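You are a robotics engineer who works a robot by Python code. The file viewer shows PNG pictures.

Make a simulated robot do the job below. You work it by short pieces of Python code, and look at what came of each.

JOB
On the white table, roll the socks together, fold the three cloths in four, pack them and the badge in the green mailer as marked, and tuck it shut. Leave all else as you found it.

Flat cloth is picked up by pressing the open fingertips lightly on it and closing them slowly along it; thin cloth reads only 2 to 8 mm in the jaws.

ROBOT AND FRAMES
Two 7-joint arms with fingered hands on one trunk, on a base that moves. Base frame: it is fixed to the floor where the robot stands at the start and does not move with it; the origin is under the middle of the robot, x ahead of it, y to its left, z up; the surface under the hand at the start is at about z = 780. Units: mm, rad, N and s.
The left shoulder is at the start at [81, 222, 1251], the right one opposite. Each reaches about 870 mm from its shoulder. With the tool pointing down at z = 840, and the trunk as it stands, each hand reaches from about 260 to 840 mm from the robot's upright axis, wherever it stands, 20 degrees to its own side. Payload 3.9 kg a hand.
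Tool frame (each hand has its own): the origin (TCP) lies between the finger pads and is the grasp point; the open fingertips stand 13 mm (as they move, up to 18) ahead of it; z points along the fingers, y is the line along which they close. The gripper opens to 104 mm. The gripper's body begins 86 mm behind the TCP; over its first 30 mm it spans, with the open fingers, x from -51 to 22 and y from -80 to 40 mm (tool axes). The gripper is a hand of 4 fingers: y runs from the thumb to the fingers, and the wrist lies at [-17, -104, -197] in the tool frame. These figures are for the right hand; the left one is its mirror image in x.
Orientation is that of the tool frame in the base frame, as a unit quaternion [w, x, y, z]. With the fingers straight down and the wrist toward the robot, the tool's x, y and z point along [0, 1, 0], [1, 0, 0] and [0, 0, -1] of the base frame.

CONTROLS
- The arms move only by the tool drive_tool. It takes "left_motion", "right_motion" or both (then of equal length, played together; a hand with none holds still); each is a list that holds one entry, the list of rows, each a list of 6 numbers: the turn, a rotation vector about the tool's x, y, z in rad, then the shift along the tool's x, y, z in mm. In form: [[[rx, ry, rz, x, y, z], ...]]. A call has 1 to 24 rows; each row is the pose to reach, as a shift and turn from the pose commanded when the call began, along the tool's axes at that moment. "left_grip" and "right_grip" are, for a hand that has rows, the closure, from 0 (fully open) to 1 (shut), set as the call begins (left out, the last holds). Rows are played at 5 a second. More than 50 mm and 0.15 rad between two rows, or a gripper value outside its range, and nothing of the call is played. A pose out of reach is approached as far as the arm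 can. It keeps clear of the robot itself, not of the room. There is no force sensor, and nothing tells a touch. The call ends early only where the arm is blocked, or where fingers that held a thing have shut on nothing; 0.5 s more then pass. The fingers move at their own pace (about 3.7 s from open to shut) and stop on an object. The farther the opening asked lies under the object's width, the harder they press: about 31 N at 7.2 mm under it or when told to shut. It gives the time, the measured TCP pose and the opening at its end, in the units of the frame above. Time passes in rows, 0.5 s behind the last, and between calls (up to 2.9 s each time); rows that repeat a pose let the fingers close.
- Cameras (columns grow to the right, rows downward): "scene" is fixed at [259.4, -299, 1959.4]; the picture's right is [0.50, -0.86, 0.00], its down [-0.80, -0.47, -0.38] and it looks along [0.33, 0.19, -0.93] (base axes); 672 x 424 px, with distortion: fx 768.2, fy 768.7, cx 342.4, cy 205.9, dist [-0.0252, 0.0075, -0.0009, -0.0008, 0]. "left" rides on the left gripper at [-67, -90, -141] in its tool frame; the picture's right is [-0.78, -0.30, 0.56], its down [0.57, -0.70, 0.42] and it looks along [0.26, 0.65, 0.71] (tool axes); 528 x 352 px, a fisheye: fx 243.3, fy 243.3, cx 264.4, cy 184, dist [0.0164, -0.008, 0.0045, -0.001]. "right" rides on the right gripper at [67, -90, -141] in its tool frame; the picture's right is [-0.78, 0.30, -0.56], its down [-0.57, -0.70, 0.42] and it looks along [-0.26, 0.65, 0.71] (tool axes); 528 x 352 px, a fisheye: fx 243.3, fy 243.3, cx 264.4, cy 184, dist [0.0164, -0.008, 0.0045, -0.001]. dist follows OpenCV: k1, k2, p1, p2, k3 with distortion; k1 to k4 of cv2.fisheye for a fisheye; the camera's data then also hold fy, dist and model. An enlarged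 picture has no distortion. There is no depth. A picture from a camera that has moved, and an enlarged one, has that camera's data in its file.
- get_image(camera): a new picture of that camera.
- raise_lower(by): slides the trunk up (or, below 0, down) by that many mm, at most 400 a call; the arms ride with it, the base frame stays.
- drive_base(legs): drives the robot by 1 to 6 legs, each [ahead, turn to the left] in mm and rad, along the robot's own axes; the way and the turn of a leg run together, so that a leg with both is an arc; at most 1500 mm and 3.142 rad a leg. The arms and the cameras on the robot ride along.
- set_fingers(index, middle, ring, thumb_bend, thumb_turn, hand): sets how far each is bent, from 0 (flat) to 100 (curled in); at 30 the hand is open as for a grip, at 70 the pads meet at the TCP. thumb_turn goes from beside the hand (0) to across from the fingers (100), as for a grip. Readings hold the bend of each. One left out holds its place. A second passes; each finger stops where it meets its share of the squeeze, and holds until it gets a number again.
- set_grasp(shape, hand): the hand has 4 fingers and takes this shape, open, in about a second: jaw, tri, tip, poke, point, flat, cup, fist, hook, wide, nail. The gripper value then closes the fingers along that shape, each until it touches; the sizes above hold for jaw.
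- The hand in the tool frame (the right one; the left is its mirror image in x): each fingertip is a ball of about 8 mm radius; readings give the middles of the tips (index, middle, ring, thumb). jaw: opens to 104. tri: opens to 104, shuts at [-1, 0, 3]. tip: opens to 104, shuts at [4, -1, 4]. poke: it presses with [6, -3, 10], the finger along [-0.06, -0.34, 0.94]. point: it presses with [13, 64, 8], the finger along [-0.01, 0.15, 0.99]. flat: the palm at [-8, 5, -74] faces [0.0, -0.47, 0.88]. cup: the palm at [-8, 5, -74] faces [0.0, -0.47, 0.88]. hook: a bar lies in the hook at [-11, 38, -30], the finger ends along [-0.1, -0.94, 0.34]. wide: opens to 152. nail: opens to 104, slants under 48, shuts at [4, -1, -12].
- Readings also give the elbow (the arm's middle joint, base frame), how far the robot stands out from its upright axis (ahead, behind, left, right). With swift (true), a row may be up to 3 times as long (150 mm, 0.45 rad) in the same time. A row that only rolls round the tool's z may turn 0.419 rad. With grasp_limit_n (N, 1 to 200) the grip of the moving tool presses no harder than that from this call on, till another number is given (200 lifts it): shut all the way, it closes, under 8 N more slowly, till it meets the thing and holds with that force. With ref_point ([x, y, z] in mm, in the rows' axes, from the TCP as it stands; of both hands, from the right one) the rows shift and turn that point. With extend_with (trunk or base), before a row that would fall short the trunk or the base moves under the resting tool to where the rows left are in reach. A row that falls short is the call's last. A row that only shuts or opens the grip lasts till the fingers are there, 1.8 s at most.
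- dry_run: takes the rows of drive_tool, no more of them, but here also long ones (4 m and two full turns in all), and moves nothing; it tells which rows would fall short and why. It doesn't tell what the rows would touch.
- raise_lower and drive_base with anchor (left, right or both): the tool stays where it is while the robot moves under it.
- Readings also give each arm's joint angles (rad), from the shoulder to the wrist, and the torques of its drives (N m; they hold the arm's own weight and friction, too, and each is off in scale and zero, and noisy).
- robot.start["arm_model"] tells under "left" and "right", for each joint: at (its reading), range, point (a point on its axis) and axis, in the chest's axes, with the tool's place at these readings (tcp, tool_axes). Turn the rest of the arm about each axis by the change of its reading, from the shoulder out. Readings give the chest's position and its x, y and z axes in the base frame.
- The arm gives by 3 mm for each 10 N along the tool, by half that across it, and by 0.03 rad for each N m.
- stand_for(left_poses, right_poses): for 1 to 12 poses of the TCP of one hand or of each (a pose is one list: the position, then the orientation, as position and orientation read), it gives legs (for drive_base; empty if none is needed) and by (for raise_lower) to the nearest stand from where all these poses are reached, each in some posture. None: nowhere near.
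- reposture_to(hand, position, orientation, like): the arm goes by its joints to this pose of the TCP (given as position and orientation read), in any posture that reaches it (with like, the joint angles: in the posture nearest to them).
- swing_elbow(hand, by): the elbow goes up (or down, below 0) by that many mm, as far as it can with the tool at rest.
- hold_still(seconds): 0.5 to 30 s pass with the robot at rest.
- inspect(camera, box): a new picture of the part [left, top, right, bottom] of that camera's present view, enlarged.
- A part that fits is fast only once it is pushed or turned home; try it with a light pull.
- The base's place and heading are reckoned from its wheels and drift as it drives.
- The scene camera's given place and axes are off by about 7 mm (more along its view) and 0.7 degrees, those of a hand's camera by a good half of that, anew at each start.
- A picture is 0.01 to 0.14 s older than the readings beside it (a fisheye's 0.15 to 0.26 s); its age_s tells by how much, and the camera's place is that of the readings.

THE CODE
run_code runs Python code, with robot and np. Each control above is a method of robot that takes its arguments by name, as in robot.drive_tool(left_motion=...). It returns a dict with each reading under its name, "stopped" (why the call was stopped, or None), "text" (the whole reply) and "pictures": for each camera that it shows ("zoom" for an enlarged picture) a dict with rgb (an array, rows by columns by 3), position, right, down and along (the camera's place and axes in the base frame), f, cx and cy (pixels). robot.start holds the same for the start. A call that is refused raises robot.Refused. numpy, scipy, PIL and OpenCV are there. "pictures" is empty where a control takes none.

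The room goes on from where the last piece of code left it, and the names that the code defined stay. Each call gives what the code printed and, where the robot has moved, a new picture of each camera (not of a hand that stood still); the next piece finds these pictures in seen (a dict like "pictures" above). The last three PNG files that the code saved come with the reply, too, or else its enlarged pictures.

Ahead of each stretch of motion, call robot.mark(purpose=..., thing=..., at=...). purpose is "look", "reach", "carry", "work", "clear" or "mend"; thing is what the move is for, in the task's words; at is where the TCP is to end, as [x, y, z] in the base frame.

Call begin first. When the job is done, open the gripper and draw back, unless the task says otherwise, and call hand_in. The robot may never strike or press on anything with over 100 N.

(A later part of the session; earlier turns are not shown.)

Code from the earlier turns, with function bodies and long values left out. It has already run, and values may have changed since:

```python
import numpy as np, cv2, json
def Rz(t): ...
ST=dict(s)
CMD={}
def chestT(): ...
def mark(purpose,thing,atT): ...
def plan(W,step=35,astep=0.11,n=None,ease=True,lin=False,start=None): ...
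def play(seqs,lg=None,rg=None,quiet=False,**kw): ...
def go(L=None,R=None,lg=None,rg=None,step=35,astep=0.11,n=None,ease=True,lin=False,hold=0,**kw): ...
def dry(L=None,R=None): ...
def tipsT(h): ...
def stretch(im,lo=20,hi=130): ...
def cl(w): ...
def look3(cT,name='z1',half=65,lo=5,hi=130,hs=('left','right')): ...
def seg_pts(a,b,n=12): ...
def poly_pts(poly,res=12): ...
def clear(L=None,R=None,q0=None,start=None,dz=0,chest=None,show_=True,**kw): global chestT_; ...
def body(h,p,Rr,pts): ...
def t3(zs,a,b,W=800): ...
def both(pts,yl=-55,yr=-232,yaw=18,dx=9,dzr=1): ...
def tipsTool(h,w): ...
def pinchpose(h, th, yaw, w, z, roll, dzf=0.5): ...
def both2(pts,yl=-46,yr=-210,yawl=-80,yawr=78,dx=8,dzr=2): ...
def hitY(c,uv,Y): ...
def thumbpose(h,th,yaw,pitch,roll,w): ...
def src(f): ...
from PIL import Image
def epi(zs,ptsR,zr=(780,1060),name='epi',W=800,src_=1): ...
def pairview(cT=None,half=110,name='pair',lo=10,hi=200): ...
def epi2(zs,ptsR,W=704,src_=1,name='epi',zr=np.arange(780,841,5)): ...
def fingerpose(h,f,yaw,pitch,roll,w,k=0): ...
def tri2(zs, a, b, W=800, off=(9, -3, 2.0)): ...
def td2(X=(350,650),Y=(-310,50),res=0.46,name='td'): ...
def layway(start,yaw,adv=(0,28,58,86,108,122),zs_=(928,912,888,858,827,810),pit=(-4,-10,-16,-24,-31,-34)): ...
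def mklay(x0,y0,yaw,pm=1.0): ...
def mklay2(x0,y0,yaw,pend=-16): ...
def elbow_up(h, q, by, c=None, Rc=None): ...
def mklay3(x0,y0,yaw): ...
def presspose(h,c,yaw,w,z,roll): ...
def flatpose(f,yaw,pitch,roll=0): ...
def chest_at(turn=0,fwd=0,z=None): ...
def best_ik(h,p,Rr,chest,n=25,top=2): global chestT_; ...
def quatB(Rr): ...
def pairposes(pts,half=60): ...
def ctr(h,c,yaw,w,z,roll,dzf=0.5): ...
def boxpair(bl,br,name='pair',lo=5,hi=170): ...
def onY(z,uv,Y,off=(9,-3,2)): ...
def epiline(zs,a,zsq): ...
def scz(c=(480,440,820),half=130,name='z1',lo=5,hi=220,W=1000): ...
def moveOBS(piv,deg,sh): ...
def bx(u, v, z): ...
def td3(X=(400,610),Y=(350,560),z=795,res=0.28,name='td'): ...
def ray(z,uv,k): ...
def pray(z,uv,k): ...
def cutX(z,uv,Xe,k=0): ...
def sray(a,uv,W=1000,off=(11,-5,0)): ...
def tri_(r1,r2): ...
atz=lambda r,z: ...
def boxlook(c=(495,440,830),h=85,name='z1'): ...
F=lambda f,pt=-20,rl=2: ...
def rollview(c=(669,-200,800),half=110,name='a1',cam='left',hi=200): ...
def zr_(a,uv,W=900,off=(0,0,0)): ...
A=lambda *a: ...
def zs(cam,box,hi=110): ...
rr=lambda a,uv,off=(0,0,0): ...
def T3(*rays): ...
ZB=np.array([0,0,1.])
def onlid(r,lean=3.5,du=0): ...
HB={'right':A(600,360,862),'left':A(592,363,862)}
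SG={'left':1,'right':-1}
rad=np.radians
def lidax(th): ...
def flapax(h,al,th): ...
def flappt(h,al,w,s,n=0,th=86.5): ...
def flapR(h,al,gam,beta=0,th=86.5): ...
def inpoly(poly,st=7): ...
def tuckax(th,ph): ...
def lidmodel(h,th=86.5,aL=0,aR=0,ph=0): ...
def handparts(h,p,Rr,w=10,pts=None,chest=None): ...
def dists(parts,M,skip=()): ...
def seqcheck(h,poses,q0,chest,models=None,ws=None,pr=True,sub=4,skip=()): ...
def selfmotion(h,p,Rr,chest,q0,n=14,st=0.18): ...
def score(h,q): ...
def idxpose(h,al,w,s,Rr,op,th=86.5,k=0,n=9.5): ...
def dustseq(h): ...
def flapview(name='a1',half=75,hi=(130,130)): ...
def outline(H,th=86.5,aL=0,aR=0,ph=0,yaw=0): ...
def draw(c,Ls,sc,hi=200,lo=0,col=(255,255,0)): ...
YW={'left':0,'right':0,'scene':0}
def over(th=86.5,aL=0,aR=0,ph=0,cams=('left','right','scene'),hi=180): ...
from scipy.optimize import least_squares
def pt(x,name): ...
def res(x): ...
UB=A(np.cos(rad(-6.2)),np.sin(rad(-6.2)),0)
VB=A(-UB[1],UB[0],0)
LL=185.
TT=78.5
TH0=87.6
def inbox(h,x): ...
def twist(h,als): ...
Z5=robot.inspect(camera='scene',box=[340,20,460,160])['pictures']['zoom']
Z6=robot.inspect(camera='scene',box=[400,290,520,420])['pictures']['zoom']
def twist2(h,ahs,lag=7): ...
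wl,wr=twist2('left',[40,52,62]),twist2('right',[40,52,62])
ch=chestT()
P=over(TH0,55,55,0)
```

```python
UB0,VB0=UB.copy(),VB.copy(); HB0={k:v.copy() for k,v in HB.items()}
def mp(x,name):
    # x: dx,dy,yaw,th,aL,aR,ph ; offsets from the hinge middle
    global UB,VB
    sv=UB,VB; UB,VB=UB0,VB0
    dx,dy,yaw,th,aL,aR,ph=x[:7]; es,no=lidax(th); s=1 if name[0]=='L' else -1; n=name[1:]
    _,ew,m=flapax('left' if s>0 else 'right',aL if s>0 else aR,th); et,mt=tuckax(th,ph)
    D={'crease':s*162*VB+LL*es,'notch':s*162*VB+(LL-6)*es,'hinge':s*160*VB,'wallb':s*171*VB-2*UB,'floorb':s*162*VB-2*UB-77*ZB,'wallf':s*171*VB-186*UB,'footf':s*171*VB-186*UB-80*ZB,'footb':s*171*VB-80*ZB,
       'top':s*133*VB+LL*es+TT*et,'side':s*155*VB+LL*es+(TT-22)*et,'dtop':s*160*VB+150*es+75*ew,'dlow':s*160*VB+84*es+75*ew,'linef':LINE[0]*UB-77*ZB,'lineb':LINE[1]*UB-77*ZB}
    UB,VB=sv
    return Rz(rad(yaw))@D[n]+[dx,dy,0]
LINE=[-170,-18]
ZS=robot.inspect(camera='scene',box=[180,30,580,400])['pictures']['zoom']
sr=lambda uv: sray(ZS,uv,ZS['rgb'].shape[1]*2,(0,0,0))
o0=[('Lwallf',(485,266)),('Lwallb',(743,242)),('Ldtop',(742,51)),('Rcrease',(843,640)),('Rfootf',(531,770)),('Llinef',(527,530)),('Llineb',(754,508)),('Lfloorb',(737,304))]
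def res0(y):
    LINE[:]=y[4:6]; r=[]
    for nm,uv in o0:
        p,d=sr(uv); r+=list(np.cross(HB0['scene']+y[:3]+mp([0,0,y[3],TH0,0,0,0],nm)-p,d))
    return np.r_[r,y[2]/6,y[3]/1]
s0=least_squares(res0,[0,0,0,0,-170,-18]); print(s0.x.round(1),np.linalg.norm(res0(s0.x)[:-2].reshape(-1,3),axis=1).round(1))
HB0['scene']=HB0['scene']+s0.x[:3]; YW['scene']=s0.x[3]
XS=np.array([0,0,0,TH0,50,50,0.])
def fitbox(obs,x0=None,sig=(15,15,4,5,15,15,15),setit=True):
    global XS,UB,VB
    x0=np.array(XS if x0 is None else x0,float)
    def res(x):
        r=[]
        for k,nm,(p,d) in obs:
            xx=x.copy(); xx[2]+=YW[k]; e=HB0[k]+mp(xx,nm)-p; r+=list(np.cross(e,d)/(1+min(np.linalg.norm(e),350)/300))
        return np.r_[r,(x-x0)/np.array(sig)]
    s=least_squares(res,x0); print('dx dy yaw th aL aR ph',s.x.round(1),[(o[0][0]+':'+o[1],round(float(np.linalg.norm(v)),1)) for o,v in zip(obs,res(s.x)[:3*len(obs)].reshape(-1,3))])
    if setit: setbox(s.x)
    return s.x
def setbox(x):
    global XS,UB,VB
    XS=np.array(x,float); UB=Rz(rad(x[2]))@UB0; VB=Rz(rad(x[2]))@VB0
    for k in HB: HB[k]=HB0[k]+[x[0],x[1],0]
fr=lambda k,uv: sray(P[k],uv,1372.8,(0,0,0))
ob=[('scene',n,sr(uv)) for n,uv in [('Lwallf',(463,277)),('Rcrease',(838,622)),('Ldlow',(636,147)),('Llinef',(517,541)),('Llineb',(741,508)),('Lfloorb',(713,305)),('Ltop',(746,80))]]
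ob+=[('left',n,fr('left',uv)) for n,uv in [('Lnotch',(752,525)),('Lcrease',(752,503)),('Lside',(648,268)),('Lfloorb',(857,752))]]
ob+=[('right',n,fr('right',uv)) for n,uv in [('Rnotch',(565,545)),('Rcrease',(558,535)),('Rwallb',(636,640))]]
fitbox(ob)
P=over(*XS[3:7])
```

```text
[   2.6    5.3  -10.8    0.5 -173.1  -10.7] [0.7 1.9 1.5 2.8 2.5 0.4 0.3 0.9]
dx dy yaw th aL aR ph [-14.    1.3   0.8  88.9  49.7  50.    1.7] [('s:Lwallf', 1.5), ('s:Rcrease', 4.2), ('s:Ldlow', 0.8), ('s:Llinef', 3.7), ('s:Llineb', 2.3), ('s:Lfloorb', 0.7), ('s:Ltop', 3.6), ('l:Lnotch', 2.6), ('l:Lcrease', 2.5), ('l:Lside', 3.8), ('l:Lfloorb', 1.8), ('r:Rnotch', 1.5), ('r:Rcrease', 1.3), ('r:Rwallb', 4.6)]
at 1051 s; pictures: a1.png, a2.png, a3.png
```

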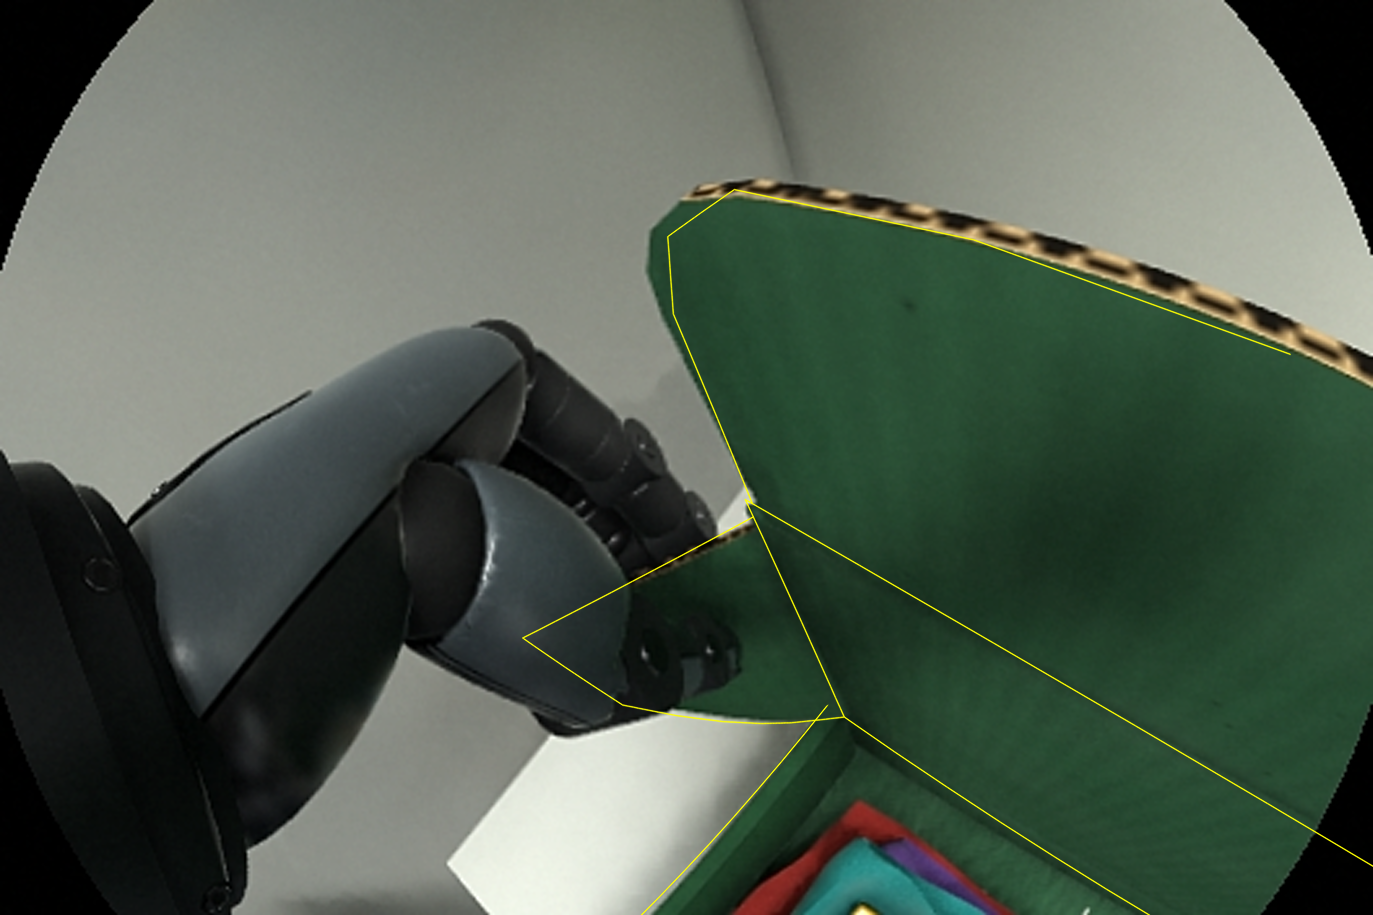

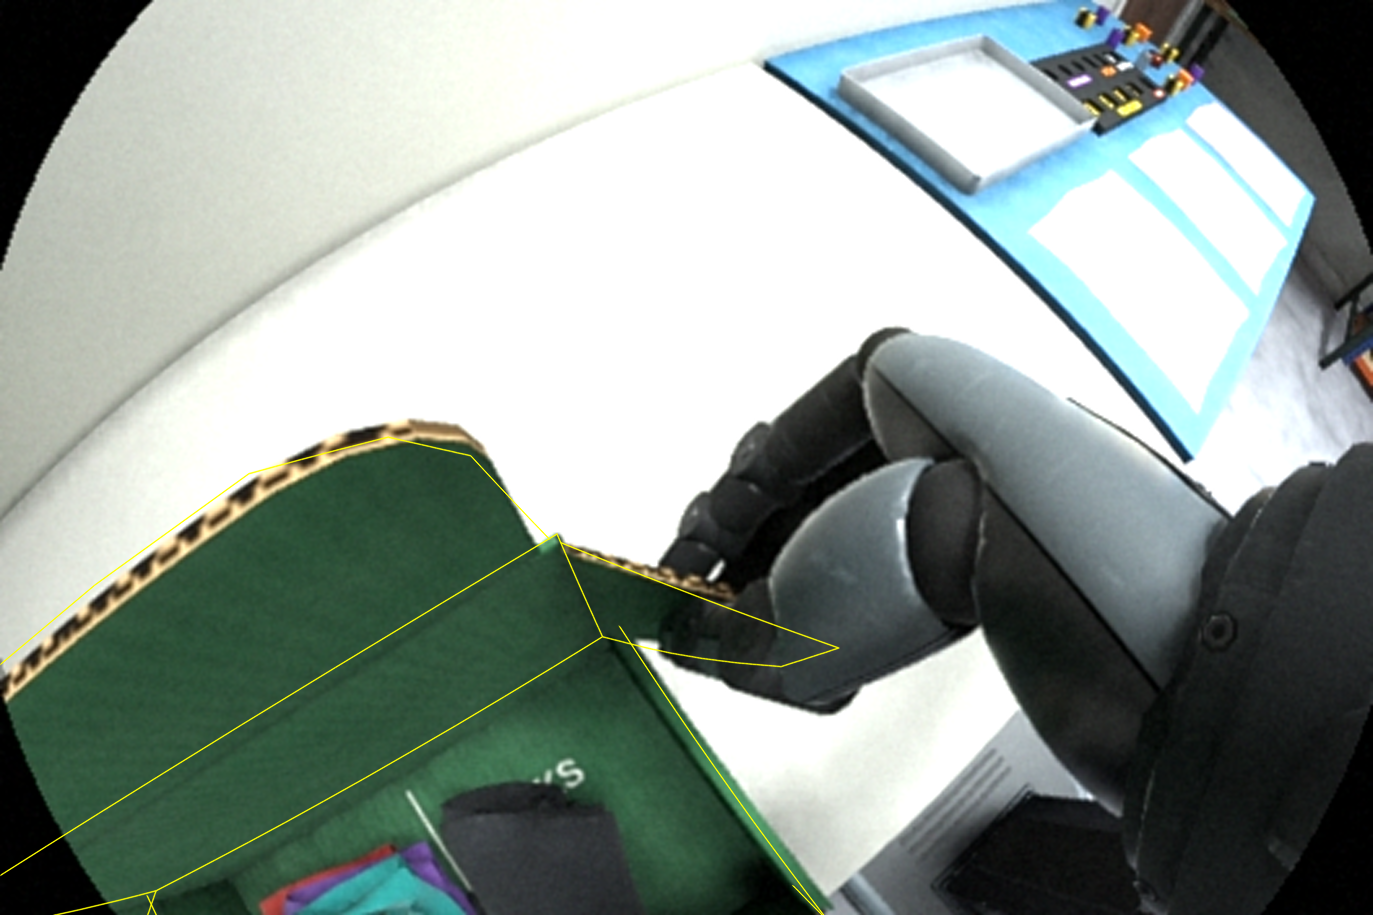

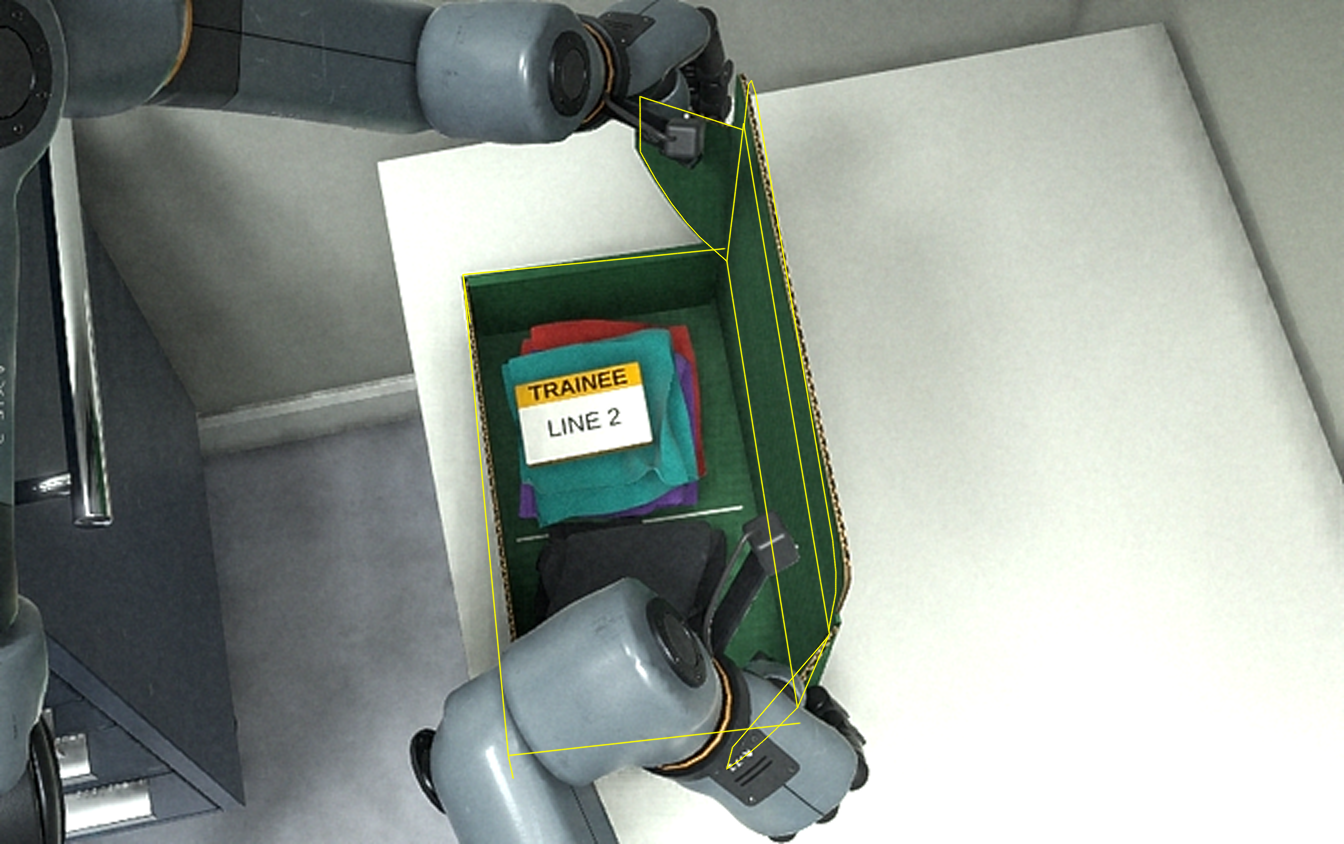

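```python
def setTH(th):
    global TH0
    TH0=th; flappt.__defaults__=(0,TH0); flapR.__defaults__=(0,TH0); idxpose.__defaults__=(TH0,0,9.5)
setTH(88.5)
def pushR(h,ah): return flapR(h,ah,26 if h=='right' else 22,(-14*ah/40 if h=='right' else 0))
wl=[idxpose('left',42,42,140,pushR('left',50),25),idxpose('left',28,57,136,pushR('left',34),50)]
wr=[idxpose('right',42,42,140,pushR('right',50),25),idxpose('right',28,57,136,pushR('right',34),50)]
nxt=lambda h:[idxpose(h,a,57,136,pushR(h,34),50) for a in (50,70,90,110)]
ch=chestT()
for h,w in(('left',wl),('right',wr)): seqcheck(h,w+nxt(h),ST[h+'_joint angles'],ch,[lidmodel(h,TH0,a,a,0) for a in(45,45,50,70,90,110)],[25]+[50]*5)
t=dry(L=wl+nxt('left'),R=wr+nxt('right'))
```

```text
0 [ 551.  547. 1003.] [ 45.   1. -23.] err 0 mg 0.38 7 [0.99, 2.11, -1.85, 1.72, -0.07, 0.08, 2.63] {'lid': (35, 'index'), 'dustL': (2, 'ring')}
1 [543. 564. 998.] [ 29.   1. -23.] err 0 mg 0.37 3 [1.32, 2.06, -2.2, 1.54, 0.14, 0.37, 2.17] {'dustL': (18, 'index')}
2 [523. 555. 998.] [ 29.   1. -23.] err 0 mg 0.37 3 [1.32, 2.13, -2.2, 1.62, 0.12, 0.35, 2.15] {'dustL': (2, 'index')}
3 [509. 541. 998.] [ 29.   1. -23.] err 0 mg 0.37 3 [1.31, 2.19, -2.19, 1.7, 0.08, 0.32, 2.15] {'dustL': (2, 'index')}
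4 [500. 522. 997.] [ 29.   1. -23.] err 0 mg 0.33 2 [1.3, 2.24, -2.18, 1.78, 0.05, 0.28, 2.16] {'dustL': (2, 'index')}
5 [498. 502. 997.] [ 29.   1. -23.] err 0 mg 0.3 2 [1.28, 2.27, -2.16, 1.86, 0.02, 0.23, 2.18] {'dustL': (2, 'index')}
0 [ 524.  171. 1005.] [-47. -15.  28.] err 0 mg 0.13 7 [1.31, 0.03, -1.4, 1.69, 0.69, -1.76, 2.88] {'lid': (35, 'index'), 'dustR': (2, 'ring')}
1 [ 513.  156. 1002.] [-34.  -9.  27.] err 0 mg 0.28 7 [1.33, 0.14, -1.48, 1.83, 0.64, -1.68, 2.72] {'dustR': (18, 'index')}
2 [ 495.  168. 1001.] [-34.  -9.  27.] err 0 mg 0.25 7 [1.34, 0.08, -1.48, 1.82, 0.65, -1.71, 2.75] {'dustR': (2, 'index')}
3 [ 484.  185. 1001.] [-34.  -9.  27.] err 0 mg 0.24 7 [1.35, 0.02, -1.48, 1.77, 0.65, -1.72, 2.76] {'dustR': (2, 'index')}
4 [ 479.  205. 1001.] [-34.  -9.  27.] err 0 mg 0.24 7 [1.37, -0.05, -1.48, 1.7, 0.66, -1.71, 2.76] {'dustR': (2, 'index')}
5 [ 481.  224. 1001.] [-34.  -9.  27.] err 0 mg 0.25 7 [1.39, -0.11, -1.47, 1.61, 0.67, -1.69, 2.75] {'dustR': (2, 'index')}
every row is in reach
left fingertips at the last pose, as now bent (base frame): [[712.0, -52.0, 997.0], [719.0, -36.0, 990.0], [728.0, -19.0, 984.0], [695.0, -37.0, 994.0]]
right fingertips at the last pose, as now bent (base frame): [[495.0, -220.0, 1000.0], [480.0, -223.0, 990.0], [461.0, -230.0, 984.0], [486.0, -202.0, 999.0]]
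at 1051 s; pictures: scene
```

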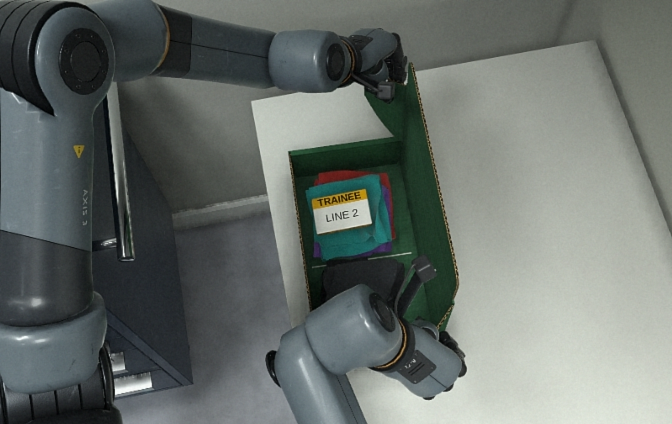

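```python
sq=plan({'left':wl,'right':wr},astep=0.08)
sq={h:[CMD[h]]*4+s for h,s in sq.items()}
play(sq,lg=cl(52),rg=cl(52))
P=over(TH0,35,35,0)
```

```text
left p [542.2 564.7 998.4] ypr [ 28.9   0.8 -22.9] w 51.4 dcmd [-0.6  0.8  0. ] elb [ 150.5  431.4 1349. ] q [1.24, 2.05, -2.12, 1.54, 0.15, 0.38, 2.17]
right p [ 512.8  155.4 1002. ] ypr [-34.2  -9.2  27. ] w 51.8 dcmd [-0.5 -0.4  0.3] elb [ 443.2 -235.5 1197.9] q [1.37, 0.14, -1.49, 1.84, 0.68, -1.67, 2.74]
chest [  81.4  -63.  1255.3] head -1.4 t 1055.3 stopped None
at 1055 s; pictures: scene, right, left, a1.png, a2.png, a3.png
```

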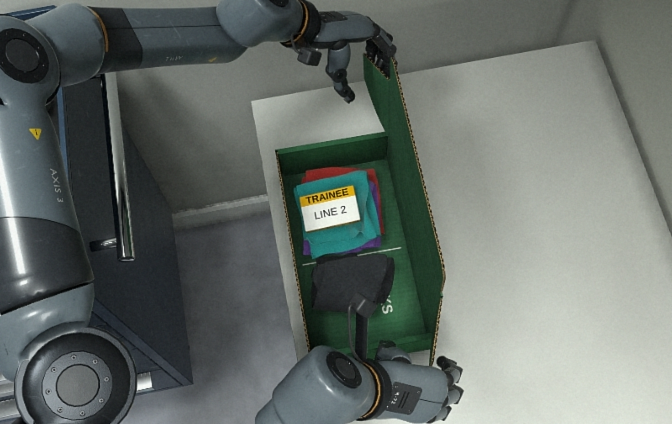

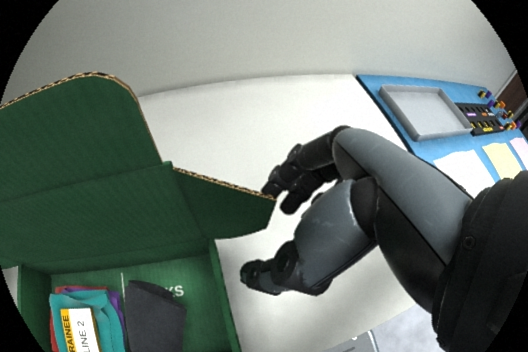

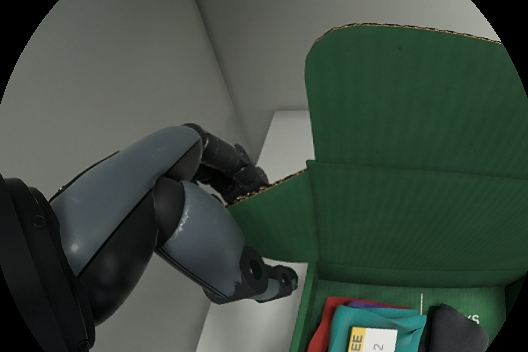

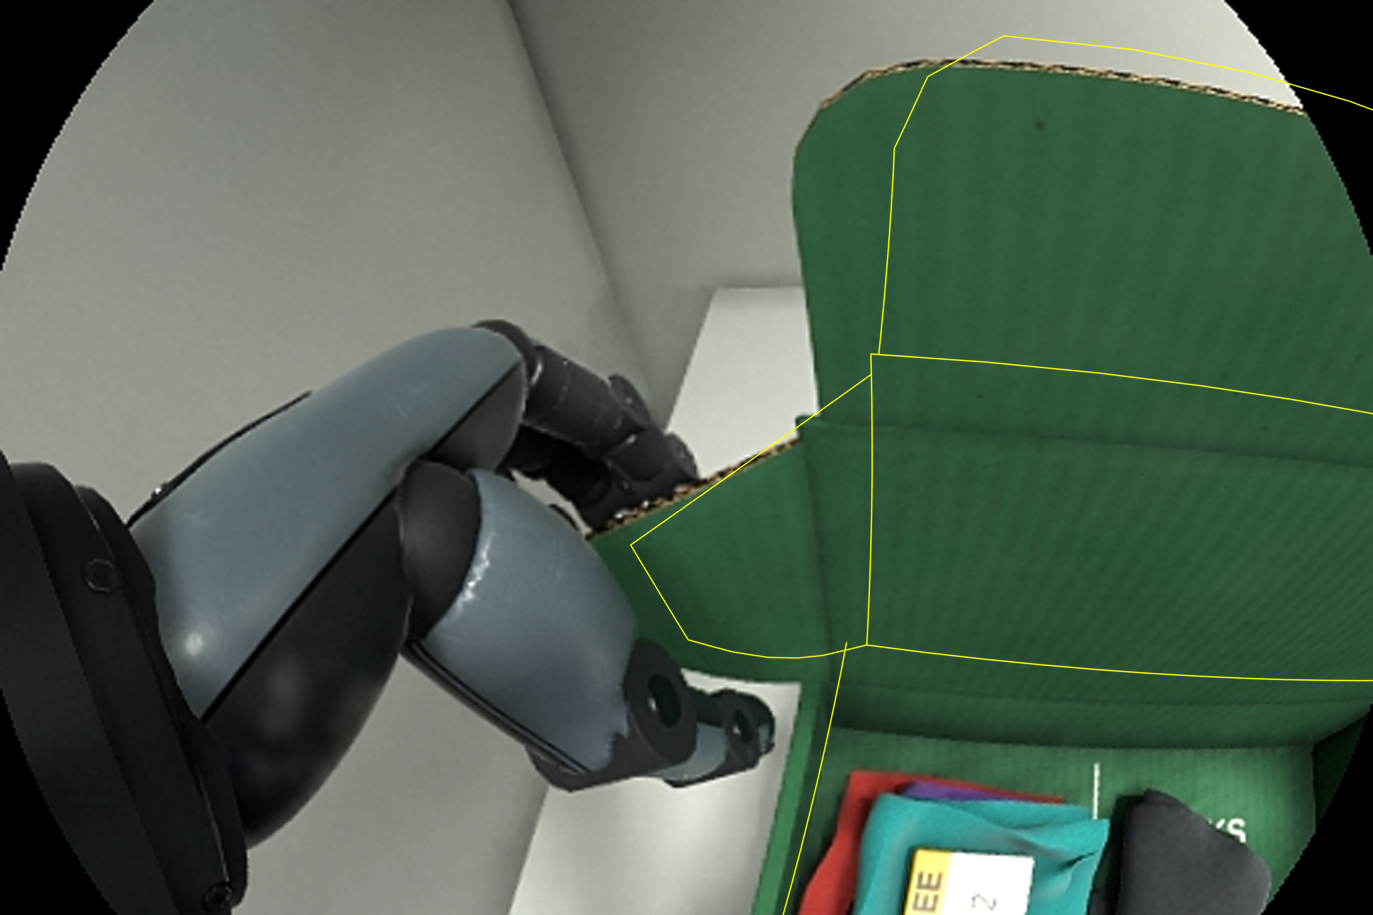

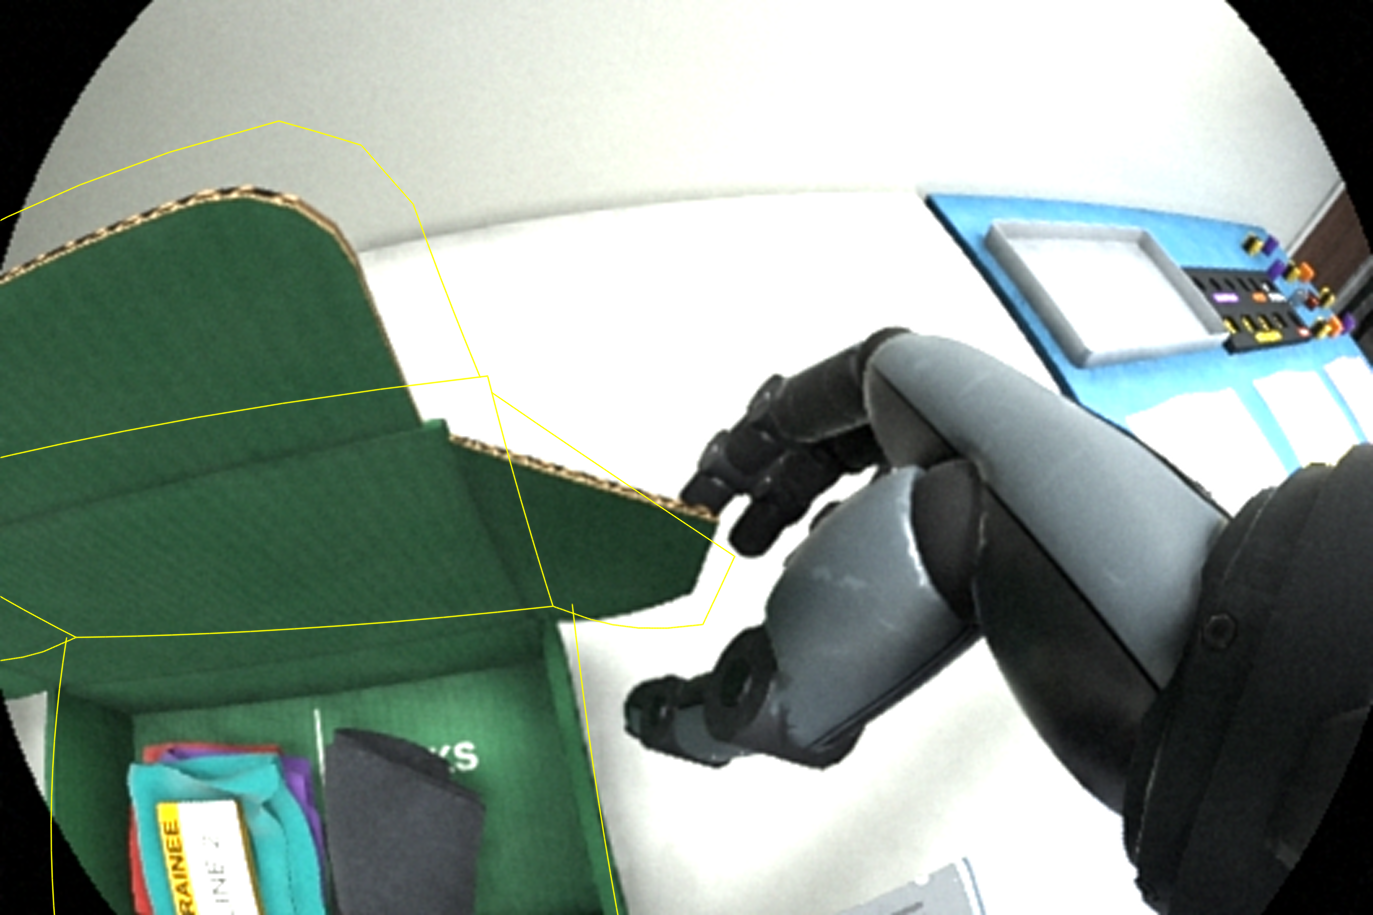

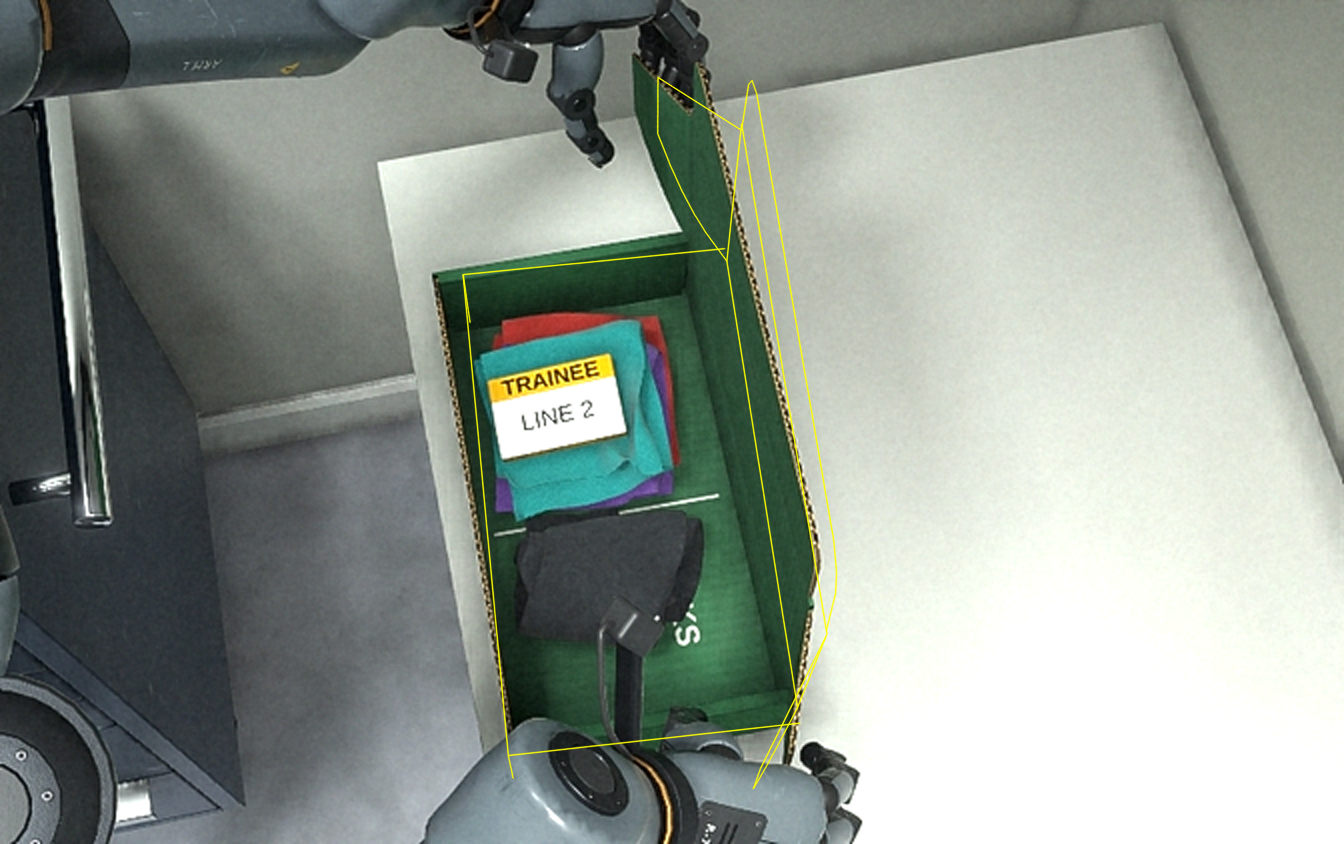

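```python
ob=[('scene',n,sr(uv)) for n,uv in [('Lwallf',(433,272)),('Rcrease',(810,602)),('Ldlow',(634,110)),('Ldtop',(635,57)),('Lnotch',(690,112)),('Llinef',(495,534)),('Llineb',(718,496)),('Lfloorb',(684,294)),('Ltop',(703,68)),('Rwallb',(797,703))]]
xs=fitbox(ob,[-30,8,4,87,20,20,0],setit=False)
obl=[('left',n,fr('left',uv)) for n,uv in [('Lnotch',(798,438)),('Lcrease',(797,418)),('Lside',(792,190)),('Lfloorb',(830,728)),('Rfloorb',(1311,745)),('Llineb',(1096,765))]]
xl=fitbox(obl,xs,sig=(15,15,2,2,15,15,2),setit=False)
obr=[('right',n,fr('right',uv)) for n,uv in [('Rnotch',(449,436)),('Rcrease',(445,420)),('Rdtop',(718,517)),('Rdlow',(692,592)),('Rfloorb',(542,661)),('Lfloorb',(133,715)),('Llineb',(316,710))]]
xr=fitbox(obr,xs,sig=(15,15,2,2,15,15,2),setit=False)
for uv in [(378,161),(484,750)]: print('table edge',atz(sr(uv),776))
```

```text
dx dy yaw th aL aR ph [-22.3  16.5   4.7  86.3  20.8  20.   -1.1] [('s:Lwallf', 0.6), ('s:Rcrease', 2.7), ('s:Ldlow', 1.1), ('s:Ldtop', 1.8), ('s:Lnotch', 0.6), ('s:Llinef', 0.6), ('s:Llineb', 0.7), ('s:Lfloorb', 1.1), ('s:Ltop', 2.1), ('s:Rwallb', 0.7)]
dx dy yaw th aL aR ph [-28.3  16.1   2.8  87.5  20.8  20.   -1.4] [('l:Lnotch', 0.4), ('l:Lcrease', 0.5), ('l:Lside', 0.9), ('l:Lfloorb', 0.3), ('l:Rfloorb', 0.2), ('l:Llineb', 0.4)]
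dx dy yaw th aL aR ph [-30.8  15.5   5.   86.3  20.8  19.4  -1.1] [('r:Rnotch', 0.6), ('r:Rcrease', 0.2), ('r:Rdtop', 0.7), ('r:Rdlow', 0.6), ('r:Rfloorb', 1.9), ('r:Lfloorb', 2.5), ('r:Llineb', 1.9)]
table edge [372. 701. 776.]
table edge [373. 236. 776.]
at 1055 s; pictures: none, as the robot has not moved
```

```python
def adopt(xs,xl,xr):
    # keep the scene's pose as the state, and fold each hand's own offset into its origin
    yaw=np.mean([xs[2],xl[2],xr[2]])
    for k,x,nm in(('left',xl,'Lnotch'),('right',xr,'Rnotch')):
        y=xs.copy(); y[2]=yaw; d=mp(x,nm)-mp(y,nm); HB0[k]=HB0[k]+[d[0],d[1],0]
    YW['scene']+=xs[2]-yaw; y=xs.copy(); y[2]=yaw; setbox(y); setTH(y[3]); print(XS.round(1),{k:v.round(0) for k,v in HB.items()},YW)
adopt(xs,xl,xr)
def inflap(h,x,al,th=None):
    es,ew,m=flapax(h,al,th or TH0); d=x-HB[h]-SG[h]*160*VB; return np.round([d@ew,d@es,d@m],0).tolist()
for h,a in(('left',20.8),('right',19.4)): print(h,[inflap(h,t,a) for t in tipsT(h)])
```

```text
[-22.3  16.5   4.2  86.3  20.8  20.   -1.1] {'right': array([573., 371., 862.]), 'left': array([571., 370., 864.]), 'scene': array([580., 383., 855.])} {'left': 0, 'right': 0, 'scene': np.float64(1.0543130887526235)}
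left [[35.0, 135.0, 22.0], [56.0, 128.0, 19.0], [76.0, 124.0, 13.0], [34.0, 135.0, -47.0]]
right [[67.0, 137.0, 12.0], [85.0, 129.0, 6.0], [104.0, 123.0, 1.0], [61.0, 147.0, -54.0]]
at 1055 s; pictures: none, as the robot has not moved
```

```python
c=robot.start['pictures']['scene']
print(c['position'],P['scene']['position'])
im=draw(c,outline(HB['scene'],TH0,20,20,0,YW['scene']),3,200)
Image.fromarray(im[60:1230,750:1600]).save('a1.png')
```

```text
[ 259.4 -299.  1959.4] [ 259.4 -299.  1959.4]
at 1055 s; pictures: a1.png
```

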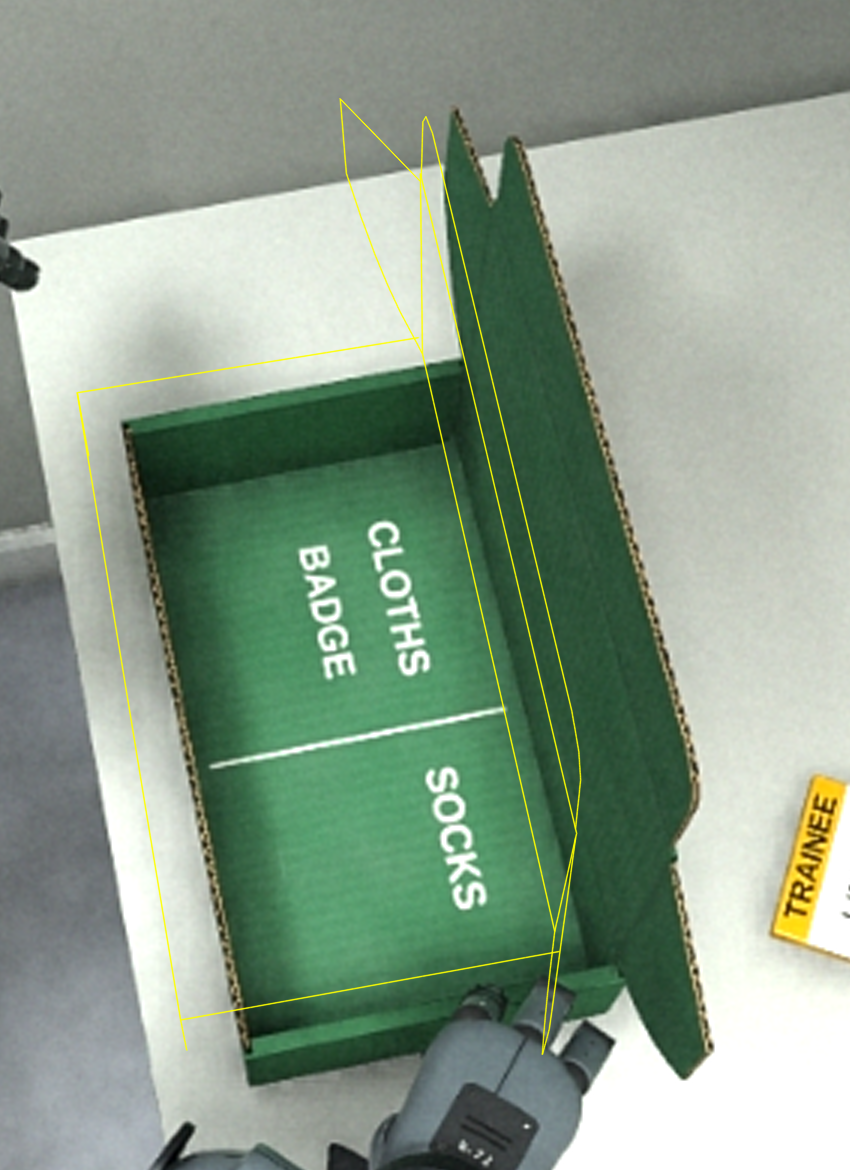

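```python
def pinchR(h,ah,th=None): return flapR(h,ah,24 if h=='right' else 20,(-4-16*min(ah,50)/50 if h=='right' else 0),th or TH0)
wl=[(flappt('left',18,60,136),pinchR('left',24))]; wr=[(flappt('right',18,60,136),pinchR('right',24))]
ch=chestT()
for h,w in(('left',wl),('right',wr)):
    sq=[CMD[h]]+plan({h:w},n=3)[h]; seqcheck(h,sq,ST[h+'_joint angles'],ch,[lidmodel(h,TH0,20,20,0)]*4,[52]*4,sub=1)
t=dry(L=wl,R=wr)
if 'every row' in t:
    mark('mend','green mailer',wr[0][0])
    go(L=wl,R=wr,n=4)
    P=over(TH0,20,20,0)
```

```text
0 [543. 564. 998.] [ 29.   1. -23.] err 0 mg 0.44 3 [1.25, 2.06, -2.13, 1.55, 0.17, 0.37, 2.15] {'lid': (34, 'index'), 'dustL': (5, 'ring')}
1 [546. 572. 998.] [ 26.   2. -22.] err 0 mg 0.41 3 [1.26, 2.03, -2.15, 1.5, 0.21, 0.42, 2.08] {'dustL': (13, 'ring')}
2 [548. 580. 998.] [ 24.   3. -22.] err 0 mg 0.39 3 [1.27, 2.0, -2.17, 1.44, 0.26, 0.46, 2.02] {'dustL': (21, 'ring')}
3 [551. 588. 999.] [ 22.   3. -21.] err 0 mg 0.38 3 [1.26, 1.96, -2.19, 1.39, 0.3, 0.51, 1.96] {'dustL': (24, 'thumbtip')}
0 [ 513.  156. 1002.] [-34.  -9.  27.] err 0 mg 0.26 7 [1.37, 0.15, -1.49, 1.84, 0.68, -1.66, 2.74] {'dustR': (4, 'middle')}
1 [ 522.  156. 1000.] [-30.  -9.  27.] err 0 mg 0.34 7 [1.38, 0.18, -1.5, 1.84, 0.67, -1.6, 2.67] {'dustR': (9, 'middle')}
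2 [530. 155. 998.] [-25.  -8.  26.] err 0 mg 0.41 7 [1.39, 0.21, -1.51, 1.83, 0.66, -1.53, 2.59] {'dustR': (18, 'middle')}
3 [538. 155. 997.] [-21.  -7.  26.] err 0 mg 0.49 7 [1.4, 0.23, -1.52, 1.83, 0.66, -1.46, 2.51] {'dustR': (22, 'thumb2')}
every row is in reach
left fingertips at the last pose, as now bent (base frame): [[830.0, -47.0, 1000.0], [840.0, -30.0, 992.0], [849.0, -11.0, 988.0], [774.0, -8.0, 993.0]]
right fingertips at the last pose, as now bent (base frame): [[494.0, -328.0, 993.0], [475.0, -333.0, 985.0], [456.0, -340.0, 979.0], [462.0, -268.0, 998.0]]
left p [550.3 588.  998.2] ypr [ 22.4   3.1 -21.5] w 51.4 dcmd [-0.9  0.1 -0.3] elb [ 173.7  435.1 1339.9] q [1.24, 1.97, -2.17, 1.39, 0.3, 0.51, 1.97]
right p [537.6 155.2 996.6] ypr [-21.3  -7.2  25.5] w 51.8 dcmd [-0.7 -0.1  0.1] elb [ 448.5 -256.6 1212. ] q [1.4, 0.23, -1.52, 1.83, 0.67, -1.47, 2.51]
chest [  81.2  -63.4 1255. ] head -1.4 t 1056.5 stopped None
at 1056 s; pictures: scene, right, left, a1.png, a2.png, a3.png
```

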